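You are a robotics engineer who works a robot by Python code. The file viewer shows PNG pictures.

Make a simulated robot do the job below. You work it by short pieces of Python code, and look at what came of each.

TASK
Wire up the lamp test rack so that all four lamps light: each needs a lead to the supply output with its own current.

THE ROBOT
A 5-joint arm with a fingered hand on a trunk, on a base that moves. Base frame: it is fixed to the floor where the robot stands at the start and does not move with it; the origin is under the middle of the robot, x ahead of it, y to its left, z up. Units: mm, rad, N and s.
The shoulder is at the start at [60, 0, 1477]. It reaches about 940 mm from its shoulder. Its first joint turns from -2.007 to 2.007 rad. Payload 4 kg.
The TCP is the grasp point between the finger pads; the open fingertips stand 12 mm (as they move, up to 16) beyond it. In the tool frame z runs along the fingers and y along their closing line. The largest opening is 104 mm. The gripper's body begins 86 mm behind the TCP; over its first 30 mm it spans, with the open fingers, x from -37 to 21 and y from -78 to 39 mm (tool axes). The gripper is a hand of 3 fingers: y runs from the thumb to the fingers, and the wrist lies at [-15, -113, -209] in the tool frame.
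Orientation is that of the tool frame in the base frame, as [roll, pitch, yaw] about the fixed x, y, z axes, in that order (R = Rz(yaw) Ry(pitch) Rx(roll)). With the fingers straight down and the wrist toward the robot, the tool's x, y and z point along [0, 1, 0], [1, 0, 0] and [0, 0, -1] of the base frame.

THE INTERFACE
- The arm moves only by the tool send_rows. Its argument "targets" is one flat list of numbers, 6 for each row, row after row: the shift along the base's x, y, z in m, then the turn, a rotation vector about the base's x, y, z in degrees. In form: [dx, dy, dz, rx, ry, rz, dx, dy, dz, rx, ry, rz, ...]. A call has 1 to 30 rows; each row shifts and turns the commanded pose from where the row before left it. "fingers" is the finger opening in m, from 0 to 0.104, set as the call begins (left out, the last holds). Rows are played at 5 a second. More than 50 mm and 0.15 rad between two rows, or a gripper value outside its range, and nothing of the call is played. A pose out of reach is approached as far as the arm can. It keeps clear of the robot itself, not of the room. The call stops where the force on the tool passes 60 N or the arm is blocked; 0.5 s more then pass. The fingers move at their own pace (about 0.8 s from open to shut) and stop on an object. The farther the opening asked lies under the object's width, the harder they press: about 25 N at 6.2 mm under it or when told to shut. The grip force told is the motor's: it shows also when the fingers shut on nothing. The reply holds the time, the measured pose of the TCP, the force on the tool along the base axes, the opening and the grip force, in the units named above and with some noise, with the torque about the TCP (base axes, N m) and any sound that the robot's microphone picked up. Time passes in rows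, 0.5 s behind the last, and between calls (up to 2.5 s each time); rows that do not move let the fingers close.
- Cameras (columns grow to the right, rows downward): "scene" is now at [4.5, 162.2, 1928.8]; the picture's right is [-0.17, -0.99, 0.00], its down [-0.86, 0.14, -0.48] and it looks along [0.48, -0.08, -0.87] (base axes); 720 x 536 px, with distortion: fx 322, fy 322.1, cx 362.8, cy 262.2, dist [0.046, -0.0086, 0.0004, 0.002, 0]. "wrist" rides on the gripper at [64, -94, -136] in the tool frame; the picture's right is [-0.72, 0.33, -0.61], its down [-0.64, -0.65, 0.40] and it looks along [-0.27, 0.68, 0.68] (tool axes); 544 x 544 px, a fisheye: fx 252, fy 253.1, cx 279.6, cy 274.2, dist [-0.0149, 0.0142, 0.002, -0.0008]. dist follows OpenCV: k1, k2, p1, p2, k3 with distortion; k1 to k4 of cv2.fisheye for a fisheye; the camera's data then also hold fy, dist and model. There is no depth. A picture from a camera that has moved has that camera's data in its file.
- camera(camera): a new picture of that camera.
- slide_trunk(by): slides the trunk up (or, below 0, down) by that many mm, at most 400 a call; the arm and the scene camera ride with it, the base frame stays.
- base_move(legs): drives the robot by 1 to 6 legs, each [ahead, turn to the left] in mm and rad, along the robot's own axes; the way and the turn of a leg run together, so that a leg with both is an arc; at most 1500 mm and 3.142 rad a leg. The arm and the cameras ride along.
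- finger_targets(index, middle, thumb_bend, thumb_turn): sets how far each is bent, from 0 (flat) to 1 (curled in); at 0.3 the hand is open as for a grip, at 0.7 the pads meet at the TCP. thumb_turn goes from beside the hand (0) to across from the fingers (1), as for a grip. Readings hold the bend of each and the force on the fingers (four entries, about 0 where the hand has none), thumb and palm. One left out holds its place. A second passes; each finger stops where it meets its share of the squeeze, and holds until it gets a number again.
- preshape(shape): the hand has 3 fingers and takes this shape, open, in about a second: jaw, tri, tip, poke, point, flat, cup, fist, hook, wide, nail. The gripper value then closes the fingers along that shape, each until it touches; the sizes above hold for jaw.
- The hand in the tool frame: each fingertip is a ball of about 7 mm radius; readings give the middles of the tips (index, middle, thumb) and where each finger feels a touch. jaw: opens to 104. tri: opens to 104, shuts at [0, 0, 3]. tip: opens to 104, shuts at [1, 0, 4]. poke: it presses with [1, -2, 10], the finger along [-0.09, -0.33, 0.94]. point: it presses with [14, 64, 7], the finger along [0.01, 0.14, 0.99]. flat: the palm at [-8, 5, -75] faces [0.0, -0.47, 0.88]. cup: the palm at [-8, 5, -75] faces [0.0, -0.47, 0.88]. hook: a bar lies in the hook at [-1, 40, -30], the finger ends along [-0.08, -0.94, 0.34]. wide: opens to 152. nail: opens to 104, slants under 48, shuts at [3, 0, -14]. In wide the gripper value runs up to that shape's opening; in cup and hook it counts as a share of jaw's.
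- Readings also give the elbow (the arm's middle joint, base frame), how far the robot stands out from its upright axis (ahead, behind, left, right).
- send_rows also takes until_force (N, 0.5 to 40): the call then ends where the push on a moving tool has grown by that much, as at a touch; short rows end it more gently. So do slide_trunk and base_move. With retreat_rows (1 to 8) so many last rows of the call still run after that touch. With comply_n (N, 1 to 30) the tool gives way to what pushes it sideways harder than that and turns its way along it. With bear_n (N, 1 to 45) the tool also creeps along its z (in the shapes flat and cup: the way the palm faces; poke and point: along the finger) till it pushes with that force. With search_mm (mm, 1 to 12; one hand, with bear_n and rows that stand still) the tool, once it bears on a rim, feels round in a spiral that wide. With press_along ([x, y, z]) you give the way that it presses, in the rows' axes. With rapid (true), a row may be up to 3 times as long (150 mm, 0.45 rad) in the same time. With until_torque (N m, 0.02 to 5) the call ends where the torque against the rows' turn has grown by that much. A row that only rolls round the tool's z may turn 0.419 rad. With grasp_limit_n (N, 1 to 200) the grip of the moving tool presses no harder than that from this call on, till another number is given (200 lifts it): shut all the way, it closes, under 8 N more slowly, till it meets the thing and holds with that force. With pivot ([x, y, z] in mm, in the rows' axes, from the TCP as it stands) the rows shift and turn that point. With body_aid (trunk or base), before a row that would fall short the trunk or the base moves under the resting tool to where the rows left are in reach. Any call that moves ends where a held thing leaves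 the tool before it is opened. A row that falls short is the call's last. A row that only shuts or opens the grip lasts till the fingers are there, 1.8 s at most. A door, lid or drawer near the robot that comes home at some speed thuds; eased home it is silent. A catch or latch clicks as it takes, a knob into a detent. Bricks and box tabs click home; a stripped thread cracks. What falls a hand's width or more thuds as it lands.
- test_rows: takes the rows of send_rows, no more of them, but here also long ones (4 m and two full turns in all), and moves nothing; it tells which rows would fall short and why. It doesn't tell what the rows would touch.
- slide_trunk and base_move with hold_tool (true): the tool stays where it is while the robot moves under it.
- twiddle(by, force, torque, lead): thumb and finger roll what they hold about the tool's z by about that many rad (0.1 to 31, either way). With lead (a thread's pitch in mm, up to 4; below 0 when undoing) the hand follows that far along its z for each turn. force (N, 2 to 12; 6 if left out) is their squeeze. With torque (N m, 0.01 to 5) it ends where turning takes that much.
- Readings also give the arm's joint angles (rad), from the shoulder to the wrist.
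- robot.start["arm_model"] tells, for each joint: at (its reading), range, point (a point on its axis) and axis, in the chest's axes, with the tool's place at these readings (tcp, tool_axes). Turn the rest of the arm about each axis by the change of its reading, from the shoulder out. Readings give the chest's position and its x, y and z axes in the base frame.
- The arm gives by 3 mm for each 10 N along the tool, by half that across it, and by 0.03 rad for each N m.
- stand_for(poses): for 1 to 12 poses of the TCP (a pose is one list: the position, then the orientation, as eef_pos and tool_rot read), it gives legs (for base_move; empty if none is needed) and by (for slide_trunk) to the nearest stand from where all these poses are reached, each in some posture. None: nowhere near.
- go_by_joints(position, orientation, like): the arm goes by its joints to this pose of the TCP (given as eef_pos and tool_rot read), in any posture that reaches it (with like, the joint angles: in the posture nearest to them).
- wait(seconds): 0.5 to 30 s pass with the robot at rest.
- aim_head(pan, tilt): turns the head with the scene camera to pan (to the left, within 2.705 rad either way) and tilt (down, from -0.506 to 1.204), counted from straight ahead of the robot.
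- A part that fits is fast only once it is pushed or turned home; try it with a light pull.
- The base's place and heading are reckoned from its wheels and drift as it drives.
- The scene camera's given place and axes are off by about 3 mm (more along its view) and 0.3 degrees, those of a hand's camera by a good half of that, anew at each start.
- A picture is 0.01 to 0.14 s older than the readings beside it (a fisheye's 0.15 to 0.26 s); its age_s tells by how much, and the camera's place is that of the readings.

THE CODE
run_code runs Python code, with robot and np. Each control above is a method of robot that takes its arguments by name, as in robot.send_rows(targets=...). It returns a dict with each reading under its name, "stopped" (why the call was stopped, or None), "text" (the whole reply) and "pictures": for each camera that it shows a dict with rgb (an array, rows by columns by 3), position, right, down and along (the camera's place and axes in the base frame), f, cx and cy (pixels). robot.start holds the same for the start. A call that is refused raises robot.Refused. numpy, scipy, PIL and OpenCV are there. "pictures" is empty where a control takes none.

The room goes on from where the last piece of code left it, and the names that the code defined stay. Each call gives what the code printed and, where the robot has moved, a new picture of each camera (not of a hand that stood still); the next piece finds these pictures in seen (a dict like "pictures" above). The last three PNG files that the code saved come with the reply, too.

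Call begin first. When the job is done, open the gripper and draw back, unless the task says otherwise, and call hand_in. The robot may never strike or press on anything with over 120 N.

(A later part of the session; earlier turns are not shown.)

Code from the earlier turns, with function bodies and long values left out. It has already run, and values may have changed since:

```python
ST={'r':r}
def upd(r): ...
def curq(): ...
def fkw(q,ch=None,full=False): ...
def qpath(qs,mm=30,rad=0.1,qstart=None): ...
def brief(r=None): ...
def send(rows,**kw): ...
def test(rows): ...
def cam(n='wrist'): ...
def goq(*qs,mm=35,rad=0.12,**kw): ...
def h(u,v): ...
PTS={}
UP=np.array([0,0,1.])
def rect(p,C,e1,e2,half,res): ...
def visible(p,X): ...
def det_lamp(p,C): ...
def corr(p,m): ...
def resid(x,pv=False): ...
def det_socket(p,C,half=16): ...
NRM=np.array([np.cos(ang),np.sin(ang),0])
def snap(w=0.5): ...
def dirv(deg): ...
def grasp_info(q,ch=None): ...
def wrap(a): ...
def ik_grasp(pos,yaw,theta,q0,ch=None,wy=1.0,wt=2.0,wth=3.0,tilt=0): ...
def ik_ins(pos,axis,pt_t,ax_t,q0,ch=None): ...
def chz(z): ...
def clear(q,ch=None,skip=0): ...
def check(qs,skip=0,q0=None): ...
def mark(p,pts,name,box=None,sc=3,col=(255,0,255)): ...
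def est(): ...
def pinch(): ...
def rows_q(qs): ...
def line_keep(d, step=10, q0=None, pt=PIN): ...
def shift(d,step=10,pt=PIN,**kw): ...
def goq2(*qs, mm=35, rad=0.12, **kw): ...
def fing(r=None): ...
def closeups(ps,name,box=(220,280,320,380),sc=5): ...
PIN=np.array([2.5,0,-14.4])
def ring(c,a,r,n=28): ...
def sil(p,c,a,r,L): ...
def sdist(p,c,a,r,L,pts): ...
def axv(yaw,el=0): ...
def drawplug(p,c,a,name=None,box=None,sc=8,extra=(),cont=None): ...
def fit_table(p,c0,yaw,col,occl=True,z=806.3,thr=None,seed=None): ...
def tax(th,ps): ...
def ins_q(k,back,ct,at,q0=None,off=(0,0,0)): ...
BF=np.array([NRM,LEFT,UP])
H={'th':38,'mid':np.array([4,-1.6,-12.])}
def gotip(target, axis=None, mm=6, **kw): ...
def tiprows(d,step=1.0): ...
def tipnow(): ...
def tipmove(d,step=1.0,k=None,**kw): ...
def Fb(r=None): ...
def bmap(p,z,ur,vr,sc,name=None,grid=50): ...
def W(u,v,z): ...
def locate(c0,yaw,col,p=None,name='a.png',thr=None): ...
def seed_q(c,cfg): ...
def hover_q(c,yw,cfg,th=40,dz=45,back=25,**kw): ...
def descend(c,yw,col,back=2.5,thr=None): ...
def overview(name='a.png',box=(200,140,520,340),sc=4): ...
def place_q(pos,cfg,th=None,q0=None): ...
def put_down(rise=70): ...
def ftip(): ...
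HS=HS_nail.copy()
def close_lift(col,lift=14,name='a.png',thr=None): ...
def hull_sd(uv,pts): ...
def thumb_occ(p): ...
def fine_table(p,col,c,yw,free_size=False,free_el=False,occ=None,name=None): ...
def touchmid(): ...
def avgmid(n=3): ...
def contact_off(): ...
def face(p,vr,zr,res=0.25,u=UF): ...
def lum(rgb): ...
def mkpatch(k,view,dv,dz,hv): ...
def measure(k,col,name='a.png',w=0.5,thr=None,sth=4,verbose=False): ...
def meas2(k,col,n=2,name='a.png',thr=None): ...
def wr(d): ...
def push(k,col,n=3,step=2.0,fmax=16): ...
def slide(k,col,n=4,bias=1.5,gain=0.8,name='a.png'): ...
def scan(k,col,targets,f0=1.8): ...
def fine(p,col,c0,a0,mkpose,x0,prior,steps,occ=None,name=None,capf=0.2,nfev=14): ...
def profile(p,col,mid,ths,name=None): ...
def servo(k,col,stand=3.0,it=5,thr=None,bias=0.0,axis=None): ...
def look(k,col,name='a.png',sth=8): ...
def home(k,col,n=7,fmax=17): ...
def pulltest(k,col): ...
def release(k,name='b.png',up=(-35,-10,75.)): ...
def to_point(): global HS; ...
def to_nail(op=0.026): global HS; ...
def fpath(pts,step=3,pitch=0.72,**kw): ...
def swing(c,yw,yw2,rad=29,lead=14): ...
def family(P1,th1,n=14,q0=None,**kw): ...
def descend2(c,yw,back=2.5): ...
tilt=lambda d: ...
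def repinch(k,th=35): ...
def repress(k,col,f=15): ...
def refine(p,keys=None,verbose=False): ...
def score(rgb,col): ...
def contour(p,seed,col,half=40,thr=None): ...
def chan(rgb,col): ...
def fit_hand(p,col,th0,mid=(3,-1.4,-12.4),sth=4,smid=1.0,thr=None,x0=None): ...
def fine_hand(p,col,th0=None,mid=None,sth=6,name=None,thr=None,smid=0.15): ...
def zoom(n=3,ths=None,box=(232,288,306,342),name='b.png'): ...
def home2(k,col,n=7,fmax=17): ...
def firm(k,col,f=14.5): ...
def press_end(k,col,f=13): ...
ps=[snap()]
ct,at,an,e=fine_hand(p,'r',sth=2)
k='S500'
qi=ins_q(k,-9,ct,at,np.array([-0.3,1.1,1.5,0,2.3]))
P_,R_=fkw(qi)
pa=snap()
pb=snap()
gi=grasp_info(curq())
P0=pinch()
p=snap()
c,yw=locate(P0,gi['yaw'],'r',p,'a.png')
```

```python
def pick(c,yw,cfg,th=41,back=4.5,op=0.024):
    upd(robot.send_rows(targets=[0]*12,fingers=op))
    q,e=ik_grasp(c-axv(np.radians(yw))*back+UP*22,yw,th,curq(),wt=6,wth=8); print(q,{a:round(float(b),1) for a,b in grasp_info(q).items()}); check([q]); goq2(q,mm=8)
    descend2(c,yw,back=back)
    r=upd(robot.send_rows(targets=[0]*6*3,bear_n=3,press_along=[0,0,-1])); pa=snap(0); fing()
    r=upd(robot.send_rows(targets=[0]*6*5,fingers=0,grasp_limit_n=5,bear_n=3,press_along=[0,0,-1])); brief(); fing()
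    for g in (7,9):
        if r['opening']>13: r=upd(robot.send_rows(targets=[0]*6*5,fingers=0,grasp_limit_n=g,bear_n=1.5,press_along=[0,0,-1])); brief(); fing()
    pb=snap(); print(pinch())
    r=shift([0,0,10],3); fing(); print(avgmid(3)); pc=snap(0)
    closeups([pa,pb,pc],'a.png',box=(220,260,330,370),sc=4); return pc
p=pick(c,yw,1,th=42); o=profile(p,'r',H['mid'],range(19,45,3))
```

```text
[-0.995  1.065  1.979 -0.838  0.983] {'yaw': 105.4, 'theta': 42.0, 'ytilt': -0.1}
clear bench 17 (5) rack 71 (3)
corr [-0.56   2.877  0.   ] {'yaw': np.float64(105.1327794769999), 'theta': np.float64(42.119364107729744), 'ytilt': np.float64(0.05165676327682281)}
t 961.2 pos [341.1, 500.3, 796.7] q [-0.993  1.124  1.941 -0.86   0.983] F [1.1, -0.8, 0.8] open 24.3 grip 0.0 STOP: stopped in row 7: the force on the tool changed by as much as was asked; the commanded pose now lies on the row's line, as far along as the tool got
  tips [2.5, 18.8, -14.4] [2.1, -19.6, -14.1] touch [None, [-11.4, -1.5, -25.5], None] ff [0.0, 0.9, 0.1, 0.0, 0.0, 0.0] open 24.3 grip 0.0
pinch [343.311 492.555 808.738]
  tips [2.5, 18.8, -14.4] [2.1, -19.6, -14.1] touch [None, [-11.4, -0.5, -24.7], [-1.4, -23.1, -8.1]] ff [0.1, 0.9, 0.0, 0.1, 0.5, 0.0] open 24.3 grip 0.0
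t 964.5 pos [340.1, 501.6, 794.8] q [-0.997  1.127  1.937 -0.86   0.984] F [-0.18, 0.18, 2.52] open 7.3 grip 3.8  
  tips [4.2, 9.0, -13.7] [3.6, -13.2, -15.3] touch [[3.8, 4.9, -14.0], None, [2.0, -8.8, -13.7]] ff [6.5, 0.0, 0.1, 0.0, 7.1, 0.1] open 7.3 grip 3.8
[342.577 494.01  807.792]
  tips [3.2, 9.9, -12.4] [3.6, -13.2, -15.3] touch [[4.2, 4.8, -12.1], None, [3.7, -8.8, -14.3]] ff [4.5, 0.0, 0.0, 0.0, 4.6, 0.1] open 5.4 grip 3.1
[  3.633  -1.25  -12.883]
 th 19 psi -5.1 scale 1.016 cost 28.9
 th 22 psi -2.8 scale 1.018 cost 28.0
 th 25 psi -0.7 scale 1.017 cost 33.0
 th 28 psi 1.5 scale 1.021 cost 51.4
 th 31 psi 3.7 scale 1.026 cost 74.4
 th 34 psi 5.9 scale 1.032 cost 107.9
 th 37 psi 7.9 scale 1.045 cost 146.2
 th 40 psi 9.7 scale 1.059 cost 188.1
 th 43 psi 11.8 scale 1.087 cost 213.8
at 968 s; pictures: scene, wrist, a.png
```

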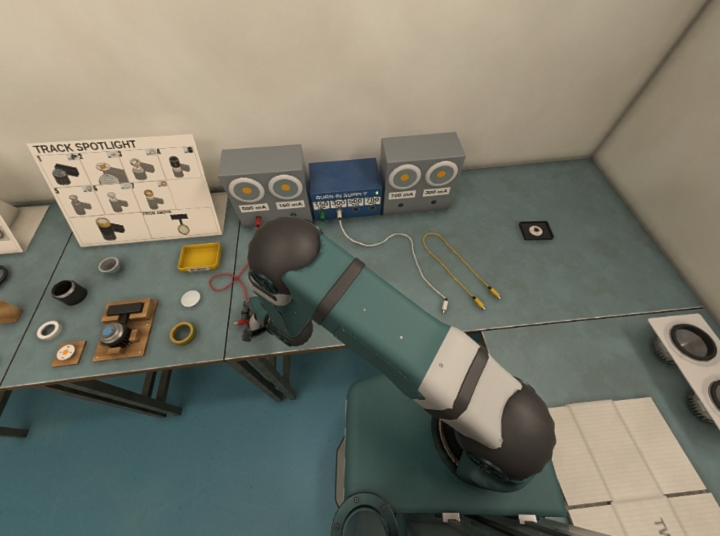

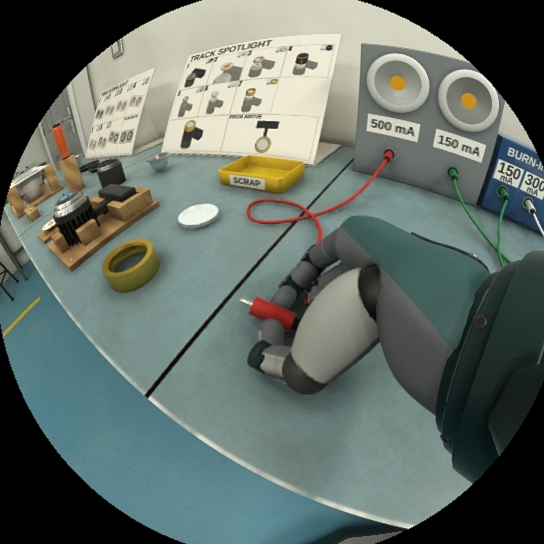

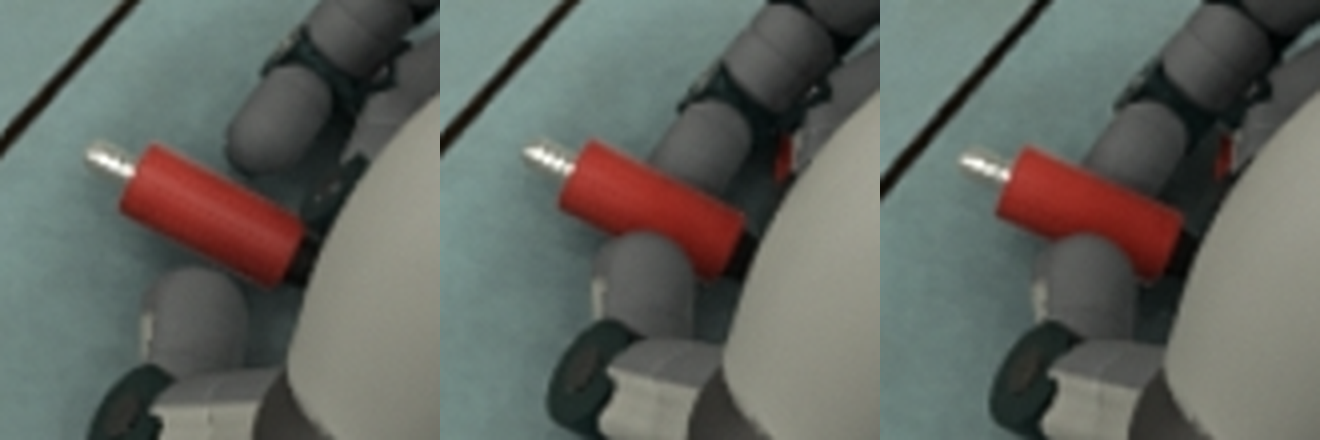

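```python
def flatten(col,th=50,fmax=3.2,g=5):
    r=upd(robot.send_rows(targets=[0]*6*4,fingers=0,grasp_limit_n=12))
    r=upd(robot.send_rows(targets=[0]*6*3,fingers=0,grasp_limit_n=g))
    P=pinch(); P[2]=816; r=family(P,th,6,until_force=5); ps=[snap()]; print(pinch(),Fb())
    for i in range(8):
        if Fb()[2]>fmax or pinch()[2]<808.3: break
        r=shift([0,0,-1.4],0.7); upd(robot.wait(seconds=0.5)); print(pinch(),Fb(),ST['r'].get('touch'))
    upd(robot.wait(seconds=1.5)); ps.append(snap()); fing()
    r=shift([0,0,1.5],0.75); r=upd(robot.send_rows(targets=[0]*6*3,fingers=0,grasp_limit_n=12))
    r=shift([0,0,20],4); fing(); print(avgmid(3)); p=snap(0); ps.append(p)
    closeups(ps,'a.png',box=(220,260,330,370),sc=4); o=profile(p,col,H['mid'],range(19,45,3)); return p
p=flatten('r')
```

```text
[342.072 494.679 817.102] [ 0.312 -0.501 -0.27 ]
[342.162 494.678 815.773] [ 0.371  0.157 -0.32 ] [[2.7, 5.1, -13.1], None, [2.2, -8.3, -13.6]]
[341.139 494.014 814.134] [ 0.044 -0.388 -0.63 ] [[2.8, 4.6, -13.5], None, [1.7, -8.3, -14.0]]
[342.081 494.961 813.53 ] [-0.068  0.189 -0.03 ] [[2.5, 5.6, -13.1], None, [1.7, -8.5, -14.1]]
[341.45  493.766 811.296] [-0.002 -0.181  0.14 ] [[3.3, 5.0, -12.7], None, [2.8, -7.4, -13.5]]
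[341.249 493.844 810.555] [0.114 0.278 0.01 ] [[3.1, 5.4, -12.8], None, [2.1, -8.1, -13.9]]
[341.107 493.751 809.209] [-0.135 -0.367  0.38 ] [[3.5, 5.5, -13.7], None, [2.7, -7.8, -13.6]]
[341.835 493.953 808.372] [-0.623  0.518  2.73 ] [[4.3, 4.5, -13.8], [-18.2, 27.2, -24.8], [1.9, -9.9, -14.0]]
[341.962 494.143 807.789] [-0.565  0.078  6.01 ] [[3.0, 6.6, -12.3], [-17.8, 26.1, -25.6], [2.0, -10.2, -12.5]]
  tips [2.9, 8.7, -13.4] [2.5, -14.4, -16.0] touch [[2.7, 6.0, -11.4], [-18.1, 26.3, -24.6], [1.6, -10.4, -14.3]] ff [8.7, 1.3, 0.1, 0.0, 8.6, 0.0] open 6.3 grip 4.7
  tips [2.8, 8.8, -13.0] [2.3, -14.3, -14.7] touch [[4.7, 5.5, -13.5], None, [1.7, -7.4, -15.0]] ff [7.3, 0.1, 0.0, 0.0, 7.5, 0.1] open 5.3 grip 5.3
[  3.367  -1.417 -14.367]
 th 19 psi -9.9 scale 1.010 cost 67.6
 th 22 psi -7.8 scale 1.015 cost 53.1
 th 25 psi -5.6 scale 1.015 cost 47.5
 th 28 psi -3.4 scale 1.017 cost 49.7
 th 31 psi -1.2 scale 1.022 cost 65.0
 th 34 psi 0.9 scale 1.028 cost 89.0
 th 37 psi 3.1 scale 1.036 cost 123.1
 th 40 psi 5.1 scale 1.050 cost 168.2
 th 43 psi 7.1 scale 1.075 cost 214.7
at 987 s; pictures: scene, wrist, a.png
```

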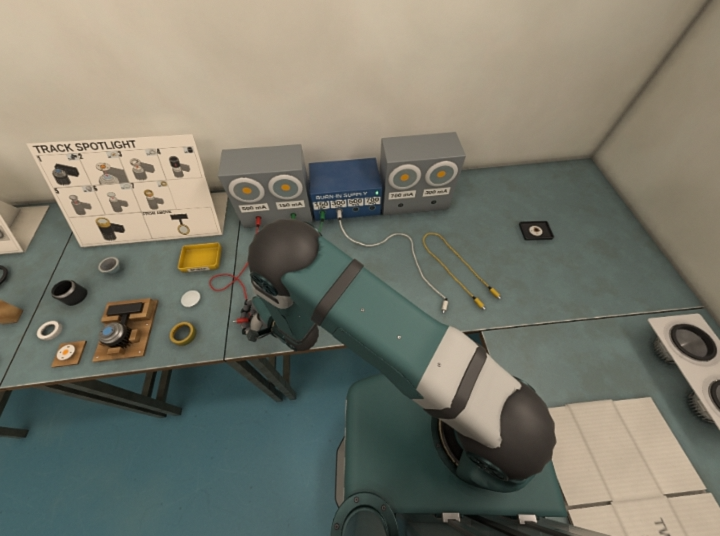

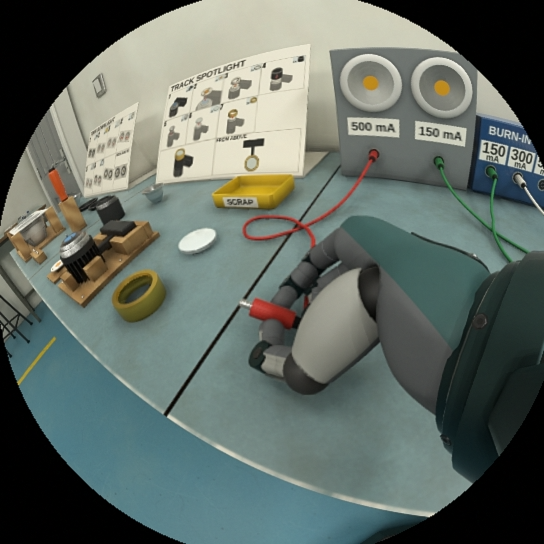

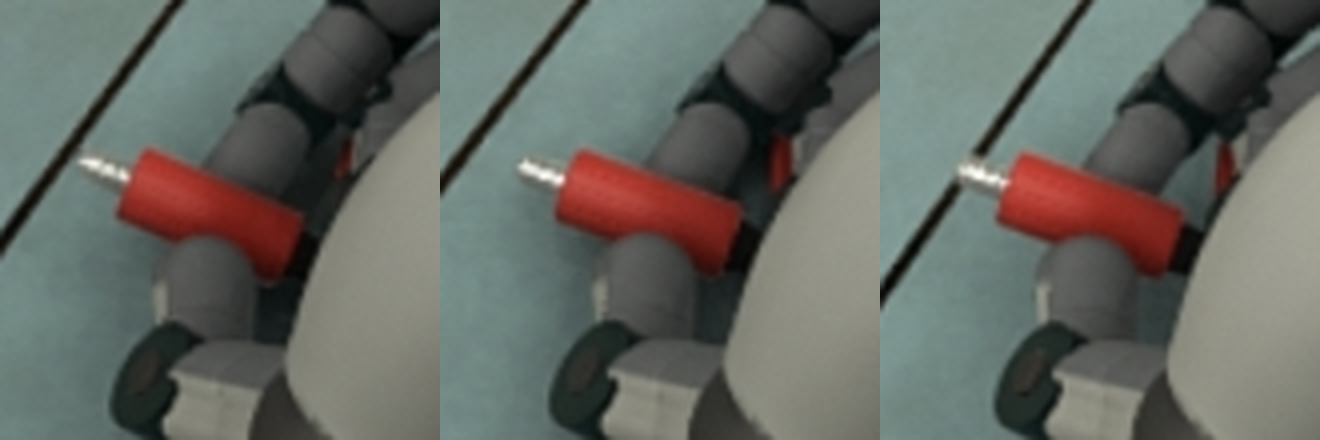

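```python
H['th']=27; ct,at,an,e=fine_hand(p,'r',sth=2); H.update(ct=ct,at=at); print(ct,an,(ct-PIN)@at)
k='S500'; H['k']=k
qi=ins_q(k,-9,ct,at,np.array([-0.3,1.1,1.5,0,2.3])); print(qi,clear(qi,skip=2))
q5=ins_q(k,55,ct,at,qi,off=(0,0,30)); qm=place_q(W(480,300,920),1,th=46); qn=ins_q(k,150,ct,at,qi,off=(0,0,80))
r=shift([0,0,70],14); check([qm,qn,q5]); goq2(qm,mm=22,rad=0.08); s_=overview('b.png'); goq2(qn,mm=22,rad=0.08); brief(); fing(); s_=overview('c.png')
```

```text
[  5.6    -2.139 -12.882] [26.231 -4.695] 3.6148861346150767
[-0.277  1.103  1.351  0.375  2.09 ] ((np.float64(19.005084188581804), '3'), (np.float64(3.12674345483083), '5'))
place q [-0.69   0.783  2.277 -0.902  1.045] {'yaw': 85.9, 'theta': 46.0, 'ytilt': 0.0}
clear bench 49 (3) rack 66 (16)
t 994.8 pos [543.1, 187.8, 911.4] q [-0.33   0.63   2.07   0.131  2.147] F [1.2, -0.4, 0.4] open 5.3 grip 5.7  
  tips [2.8, 8.8, -13.0] [2.3, -14.3, -14.7] touch [[4.0, 4.5, -15.1], None, [2.1, -8.5, -15.0]] ff [7.0, 0.0, 0.0, 0.1, 7.1, 0.1] open 5.3 grip 5.7
at 995 s; pictures: scene, wrist, b.png, c.png
```

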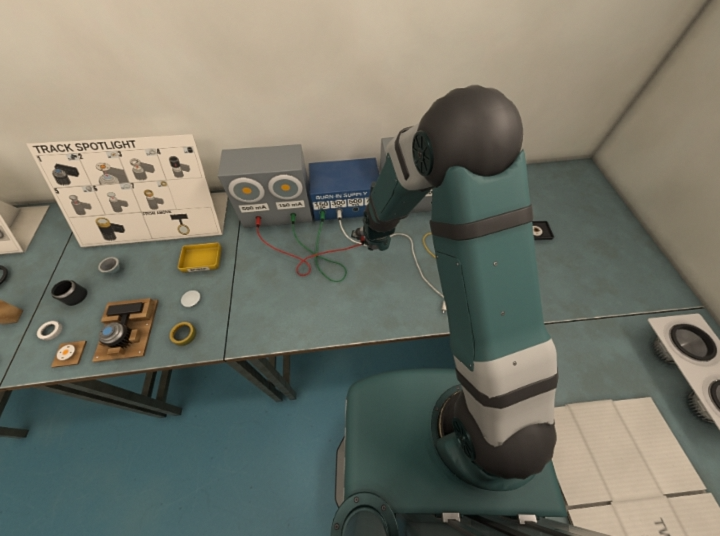

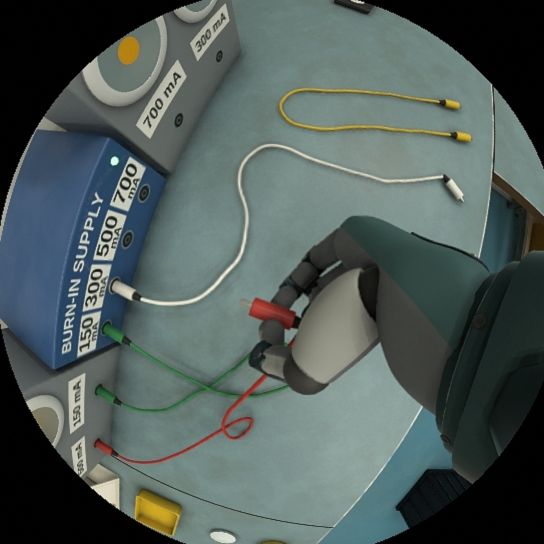

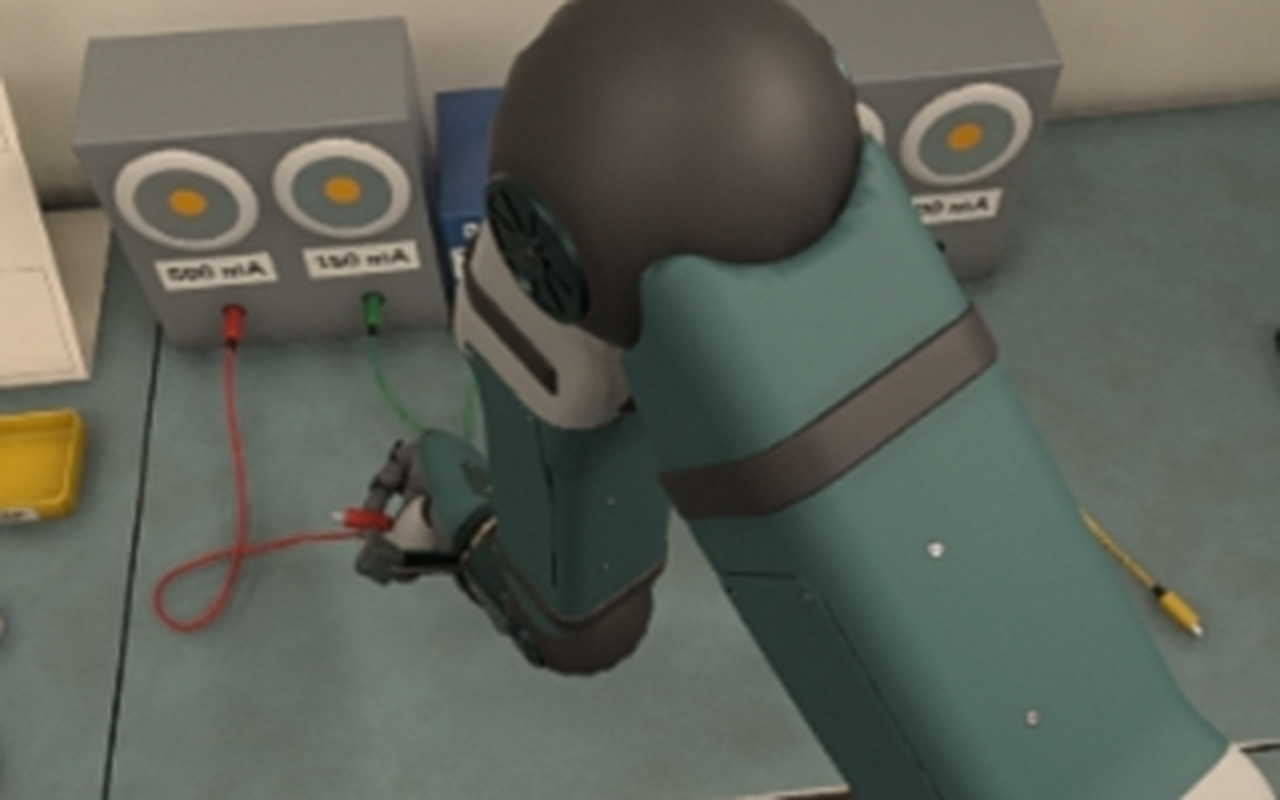

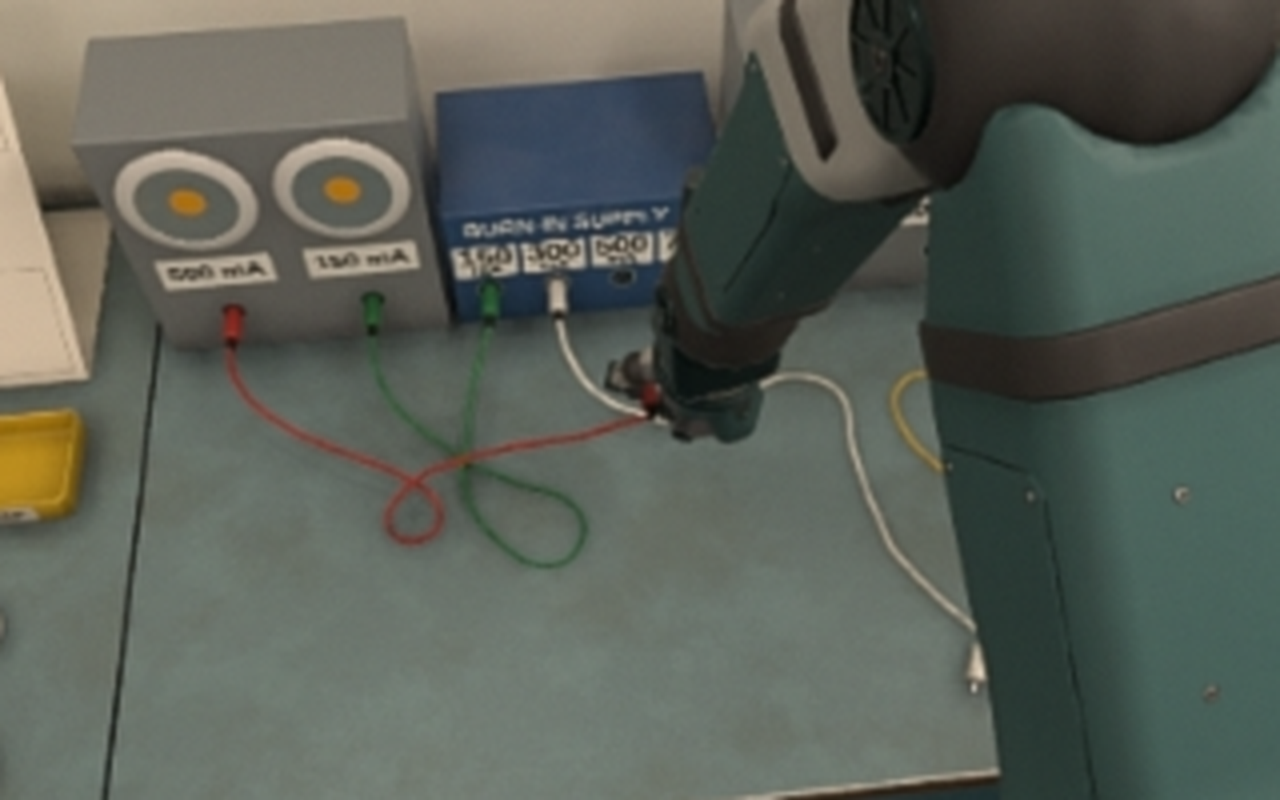

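```python
goq2(q5,mm=20,rad=0.08); r=upd(robot.send_rows(targets=[0]*6*4,fingers=0,grasp_limit_n=22)); print(avgmid(2)); p=measure(k,'r'); o=profile(p,'r',H['mid'],range(19,38,3))
gotip(H['sock']-NRM*15,axis=tilt(4)); print(avgmid(3)); p=measure(k,'r'); o=profile(p,'r',H['mid'],range(19,38,3)); zoom(2)
```

```text
[  3.3   -1.9  -14.55]
hand [  5.903  -2.408 -13.204] [26.59  -8.563] 72.92 | tip-sock [-54.276   0.041  31.281] | sockdet [-0.083 -0.033 -0.037] 0.93 | axis L,U [3.15  2.503] | cam-face 73.8
 th 19 psi -13.2 scale 1.009 cost 132.5
 th 22 psi -11.7 scale 1.012 cost 88.2
 th 25 psi -9.7 scale 1.018 cost 82.6
 th 28 psi -7.6 scale 1.014 cost 78.8
 th 31 psi -5.5 scale 1.017 cost 96.5
 th 34 psi -3.5 scale 1.024 cost 126.4
 th 37 psi -1.5 scale 1.028 cost 174.6
clear [(15, '2'), (25, '5')]
[  4.533  -2.067 -14.717]
hand [  6.871  -2.597 -13.413] [25.38  -5.089] 128.7 | tip-sock [-14.453  -1.596  -1.132] | sockdet [-0.115 -0.093 -0.049] 0.86 | axis L,U [-4.506  1.93 ] | cam-face 40.0
 th 19 psi -9.6 scale 1.009 cost 150.5
 th 22 psi -7.6 scale 1.014 cost 139.5
 th 25 psi -5.3 scale 1.013 cost 132.6
 th 28 psi -3.2 scale 1.014 cost 138.7
 th 31 psi -1.0 scale 1.019 cost 165.0
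 th 34 psi 0.9 scale 1.022 cost 204.1
 th 37 psi 3.0 scale 1.029 cost 258.8
at 1004 s; pictures: scene, wrist, a.png, b.png
```

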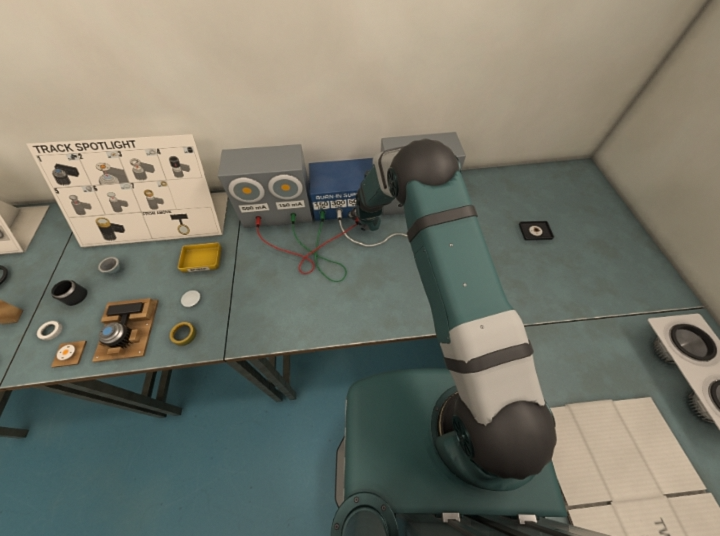

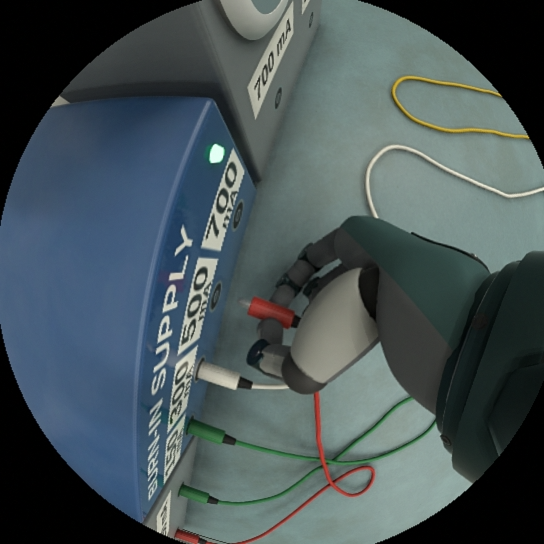

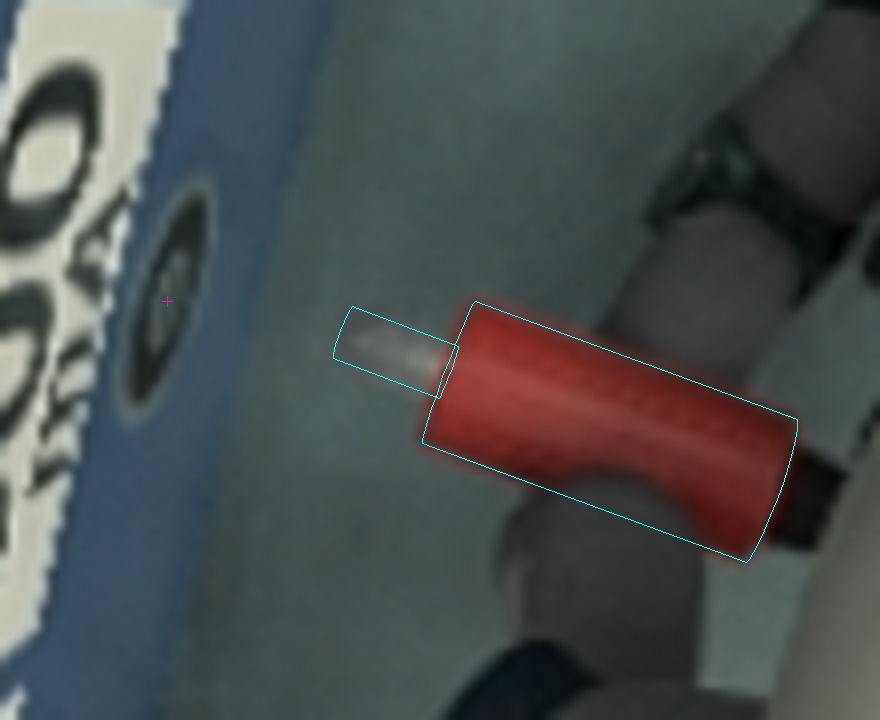

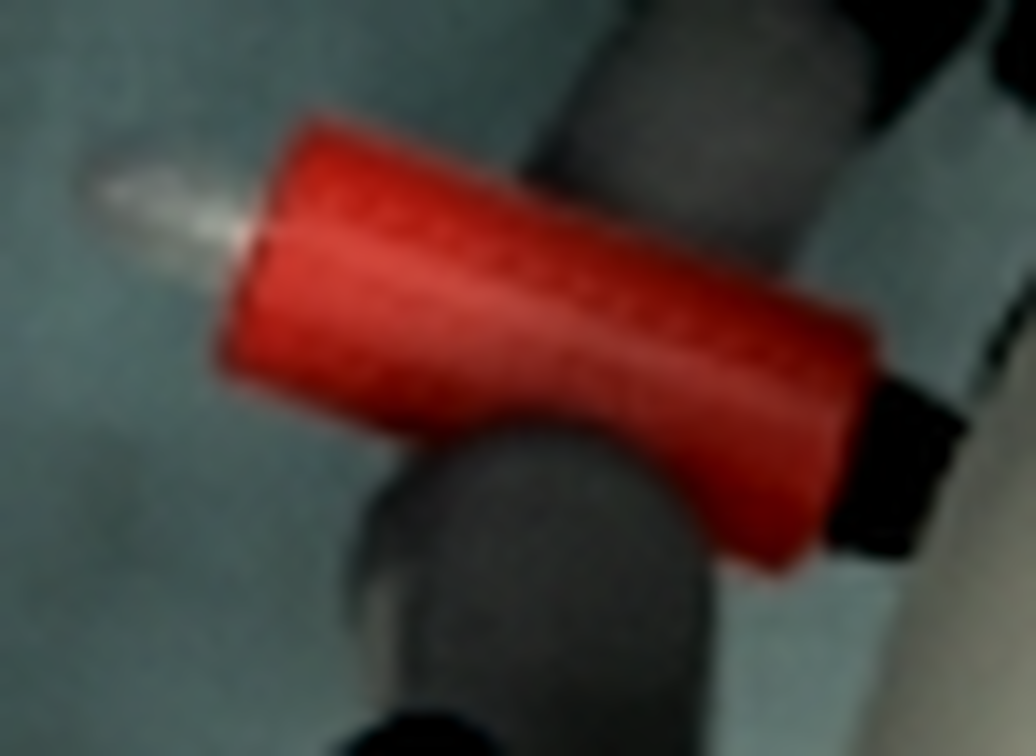

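```python
H['th']=27.5; ps=[]
def enter(k,col,axis):
    ok=servo(k,col,stand=3.0,axis=axis)
    if not ok: return 'not aligned'
    tipmove([6,0,0],0.7,until_force=2.5); look(k,col); fing()
    for i in range(4):
        e=BF@(H['tip']-PTS[k]); F=Fb()
        if e[0]>2.0: return 'in'
        if F[0]<-3.2: return 'blocked'
        tipmove([1.3,np.clip(F[1]*0.3,-0.6,0.6),np.clip(F[2]*0.3,-0.6,0.6)],0.45); look(k,col)
    return 'in' if (BF@(H['tip']-PTS[k]))[0]>2 else 'unsure'
print(enter(k,'r',tilt(3))); fing()
```

```text
hand [  6.917  -2.606 -13.407] [24.759 -5.505] 124.5 | tip-sock [-14.432  -1.677  -0.838] | sockdet [-0.115 -0.093 -0.049] 0.86 | axis L,U [-4.661  2.655] | cam-face 40.0
hand [  6.89   -2.602 -13.406] [25.158 -5.241] 128.65 | tip-sock [-14.376  -1.574  -1.002] | sockdet [-0.173 -0.14  -0.073] 0.86 | axis L,U [-4.559  2.194] | cam-face 40.0
   w -1.77 ray 0.59 ang 3.7 scale 1.012
clear [(16, '2'), (15, '5')]
hand [  6.927  -2.585 -13.427] [24.69  -5.758] 145.9 | tip-sock [-3.23   0.707 -0.067] | sockdet [-0.171 -0.168 -0.061] 0.85 | axis L,U [-0.918  3.627] | cam-face 28.9
hand [  6.911  -2.586 -13.423] [24.791 -5.561] 162.92 | tip-sock [-3.262  0.739 -0.15 ] | sockdet [-0.172 -0.167 -0.061] 0.86 | axis L,U [-0.988  3.415] | cam-face 28.9
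   w 0.69 ray 0.24 ang 0.6 scale 1.014
clear [(16, '2'), (15, '5')]
hand [  6.895  -2.564 -13.435] [24.925 -5.416] 152.01 | tip-sock [-3.301 -0.201 -0.429] | sockdet [-0.172 -0.172 -0.063] 0.85 | axis L,U [-1.009  3.237] | cam-face 29.0
hand [  6.887  -2.551 -13.429] [25.165 -5.418] 159.31 | tip-sock [-3.301 -0.114 -0.508] | sockdet [-0.172 -0.172 -0.063] 0.85 | axis L,U [-0.839  3.068] | cam-face 29.0
   w -0.24 ray 0.43 ang 0.2 scale 1.014
aligned
moved; F(N,L,U) [0.822 1.815 1.8  ] tip [ 2.215 -1.028  0.515] open 4.7 grip 20.1 stopped in row 9: the force on the tool changed by as much as was asked; the commanded pose now lies on the row's line, as far along as the tool got []
  look: tip [ 0.908 -0.335  0.772] ctr [-21.838  -1.086  -0.965] axis [1.9 4.4] hand [  6.4  -2.4 -13.8] [26.2 -8.2] F [0.179 0.905 0.95 ] cam 24.2
  tips [3.0, 7.8, -13.0] [3.2, -13.2, -15.4] touch [[4.7, 3.5, -13.6], None, [3.1, -8.4, -15.1]] ff [19.6, 0.1, 0.0, 0.0, 20.8, 0.0] open 4.2 grip 10.4
moved; F(N,L,U) [-3.201  0.183 -0.5  ] tip [ 2.841 -0.352  1.398] open 4.8 grip 19.0  []
  look: tip [ 1.601 -0.155  0.533] ctr [-21.205  -0.173  -0.404] axis [0.  2.4] hand [  6.3  -1.9 -14.1] [26.3 -5.5] F [-0.351  0.183  0.23 ] cam 23.2
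moved; F(N,L,U) [-2.74  -0.174 -1.1  ] tip [ 3.907 -0.801  0.713] open 5.2 grip 21.6  []
  look: tip [ 2.35  -0.362  1.059] ctr [-20.439  -0.986  -0.055] axis [1.6 2.8] hand [  6.   -1.9 -14.2] [27.1 -6.9] F [-2.863  0.143 -0.3  ] cam 22.2
in
  tips [4.5, 8.5, -13.0] [3.2, -13.2, -15.4] touch [[4.4, 3.6, -13.7], None, [3.4, -8.0, -16.7]] ff [21.1, 0.0, 0.0, 0.1, 21.6, 0.0] open 5.1 grip 22.5
at 1015 s; pictures: scene, wrist, a.png
```

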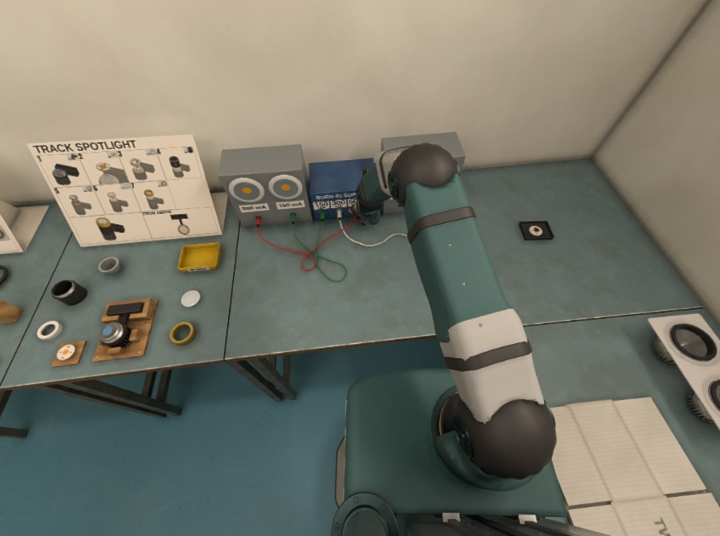

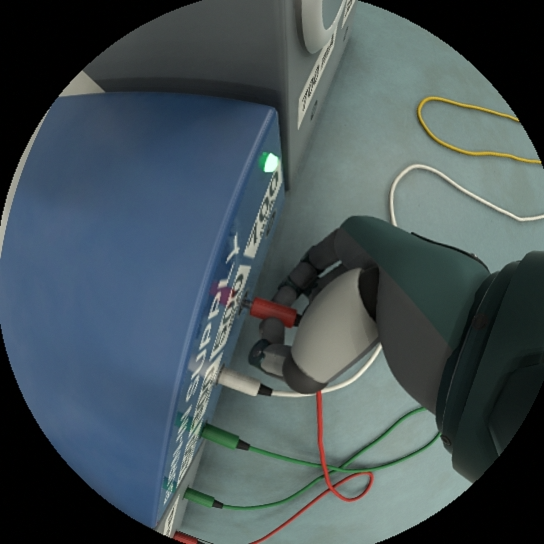

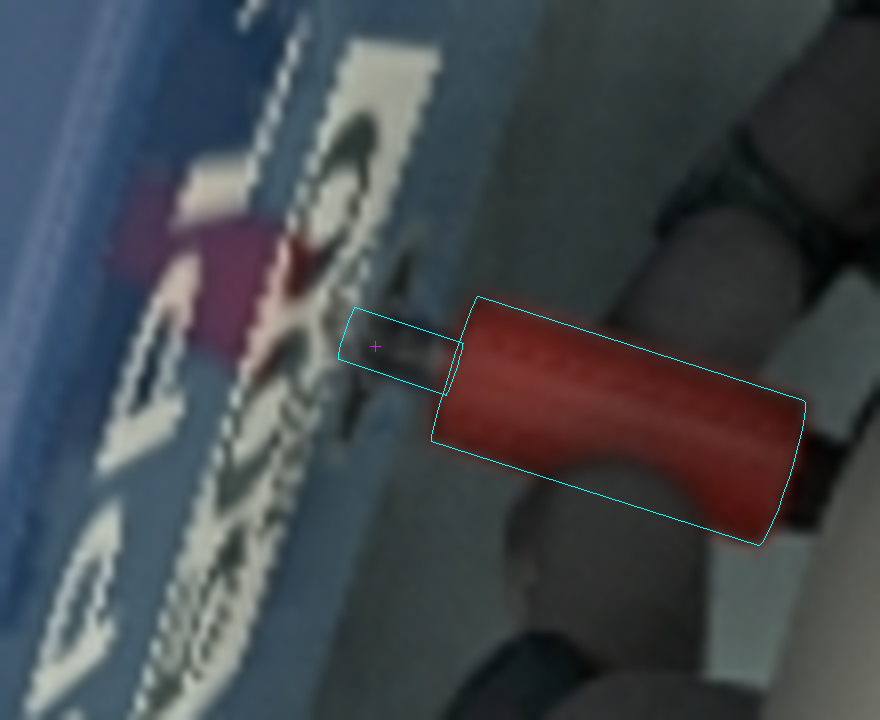

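```python
print(home2(k,'r')); fing(); s_=overview('c.png',box=(200,130,480,260),sc=4)
```

```text
moved; F(N,L,U) [-4.567  0.549  0.   ] tip [ 4.668 -1.139  1.157] open 5.1 grip 21.8  []
  look: tip [ 2.458 -0.311  0.666] ctr [-20.304  -1.592  -0.438] axis [3.2 2.8] hand [  5.8  -1.8 -14.4] [28.3 -8. ] F [-4.254  1.146  0.49 ] cam 21.8
moved; F(N,L,U) [-5.262  0.632  0.8  ] tip [ 3.76  -0.558  0.502] open 5.2 grip 21.8  []
  look: tip [ 2.96  -0.663  2.58 ] ctr [-19.514  -0.841  -1.405] axis [ 0.4 10.1] hand [  5.8  -1.7 -14.6] [ 21.1 -11.2] F [-5.275  0.523  0.11 ] cam 21.0
moved; F(N,L,U) [-7.518  0.299  0.1  ] tip [ 5.392  0.398 -0.308] open 5.0 grip 21.5  []
  look: tip [ 3.95  -0.495  1.851] ctr [-18.608  -0.255  -1.617] axis [-0.6  8.7] hand [  5.2  -1.6 -14.9] [21.4 -9.6] F [-8.059 -0.18  -0.74 ] cam 19.4
moved; F(N,L,U) [-10.334   0.335  -1.2  ] tip [ 6.323  0.626 -0.163] open 4.9 grip 22.0  []
  look: tip [ 4.722 -0.421  0.819] ctr [-17.935  -0.692  -1.932] axis [0.7 6.9] hand [  4.7  -1.6 -15. ] [23.6 -9.3] F [-10.594   0.014  -0.48 ] cam 18.2
moved; F(N,L,U) [-9.698 -0.245 -2.4  ] tip [9.948 0.317 0.675] open 4.9 grip 21.5  ['heard: snap']
  look: tip [ 7.833 -0.287  1.426] ctr [-14.885  -0.822  -0.714] axis [1.3 5.4] hand [  4.8  -1.6 -15. ] [25.1 -8.8] F [-8.516 -0.628 -1.75 ] cam 14.8
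['heard: snap']
  tips [4.5, 8.5, -13.0] [2.6, -12.0, -15.2] touch [[4.2, 4.8, -14.3], None, [1.8, -7.9, -15.6]] ff [22.9, 0.1, 0.1, 0.0, 21.4, 0.1] open 4.8 grip 21.7
at 1023 s; pictures: scene, wrist, a.png, c.png
```

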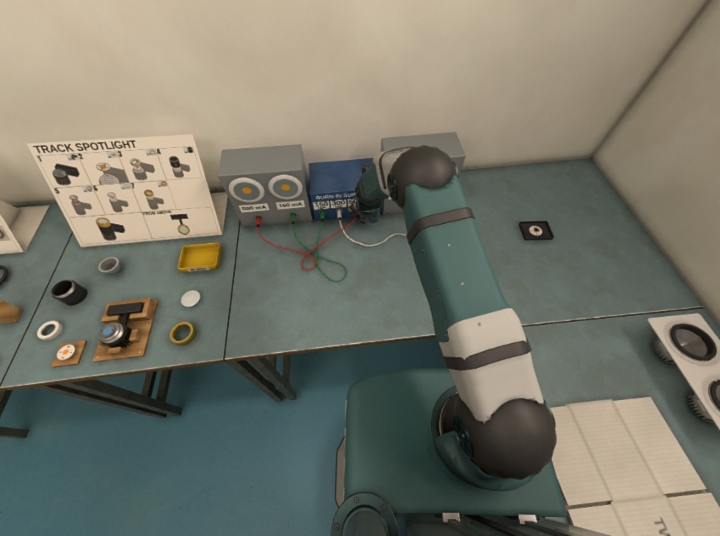

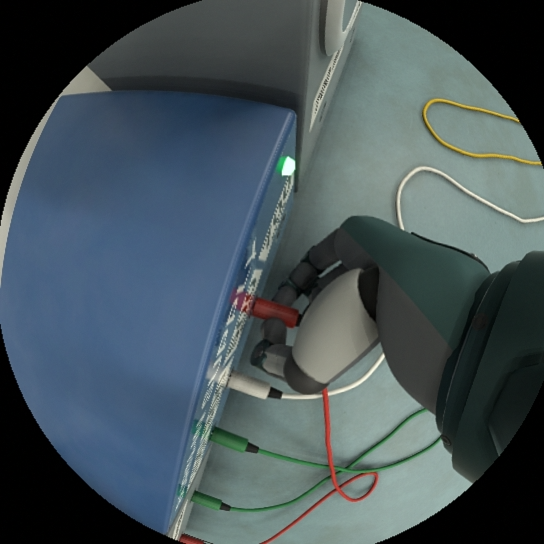

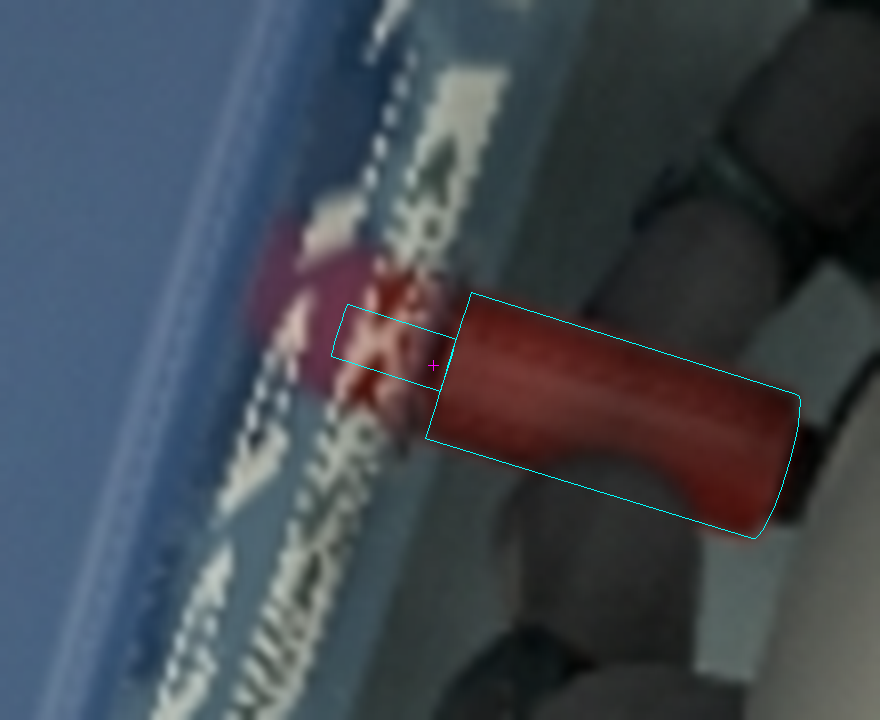

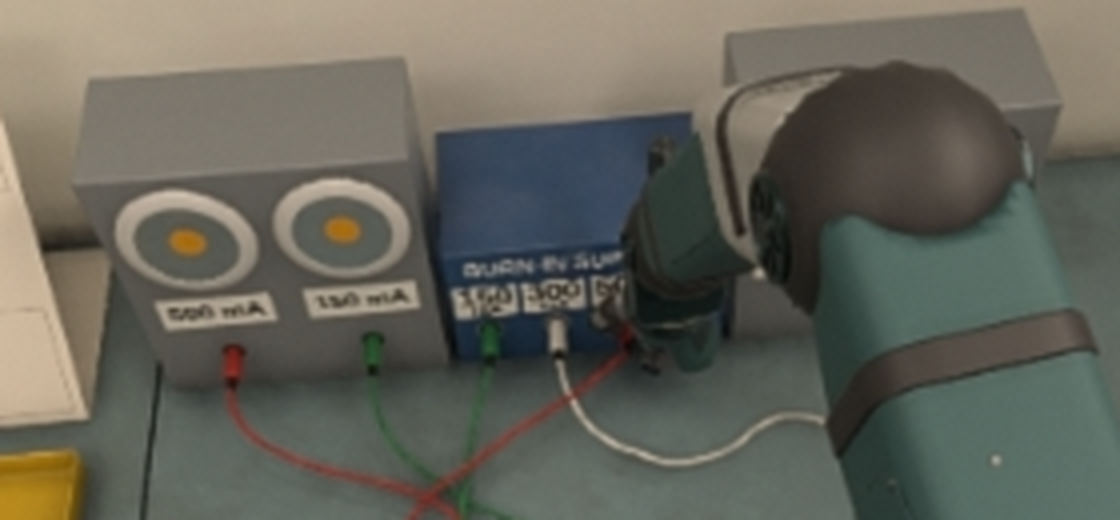

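```python
firm(k,'r',13); pulltest(k,'r'); press_end(k,'r',12); release(k,up=(-25,-5,45.)); upd(robot.send_rows(targets=[0]*12,fingers=0.026)); s_=overview('c.png')
```

```text
moved; F(N,L,U) [-11.882   2.536  -1.8  ] tip [10.872 -0.945  0.81 ] open 4.8 grip 21.8  []
  look: tip [ 9.508 -0.532  2.03 ] ctr [-13.146  -0.606  -0.763] axis [0.2 7. ] hand [  5.4  -1.8 -14.7] [23.1 -9. ] F [-13.028   2.391  -0.22 ] cam 13.9
pull [ 2.569 -1.165 -2.25 ]
  look: tip [ 8.614 -0.392  0.243] ctr [-14.164   0.564  -0.849] axis [-2.4  2.7] hand [  6.8  -1.  -14.6] [24.3 -4. ] F [ 2.957 -0.96  -1.61 ] cam 16.4
rest [-1.508 -0.061  0.32 ]
  look: tip [10.309  0.943 -3.179] ctr [-12.416  -0.906  -2.106] axis [ 4.6 -2.7] hand [  6.   -0.7 -15. ] [33.3 -5.3] F [-12.818   2.205  -2.03 ] cam 13.6
  look: tip [ 9.028 -0.244  0.556] ctr [-13.598  -0.188  -2.448] axis [-0.1  7.6] hand [  6.2  -0.6 -15.2] [22.6 -9. ] F [-2.917  0.703 -0.63 ] cam 15.1
  tips [1.8, 18.5, -12.6] [3.3, -18.3, -14.3] touch [None, [-12.8, 3.0, -22.1], None] ff [0.1, 4.1, 0.0, 0.1, 0.0, 0.0] open 21.0 grip 0.1
t 1050.4 pos [689.2, 185.6, 857.8] q [-0.25   1.     1.504  0.288  2.08 ] F [0.2, -0.3, 0.1] open 20.8 grip 0.0  
t 1053.0 pos [664.8, 177.6, 904.2] q [-0.248  0.846  1.653  0.293  2.077] F [0.2, 0.4, -0.7] open 20.8 grip 0.1
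at 1054 s; pictures: scene, wrist, a.png, b.png, c.png
```

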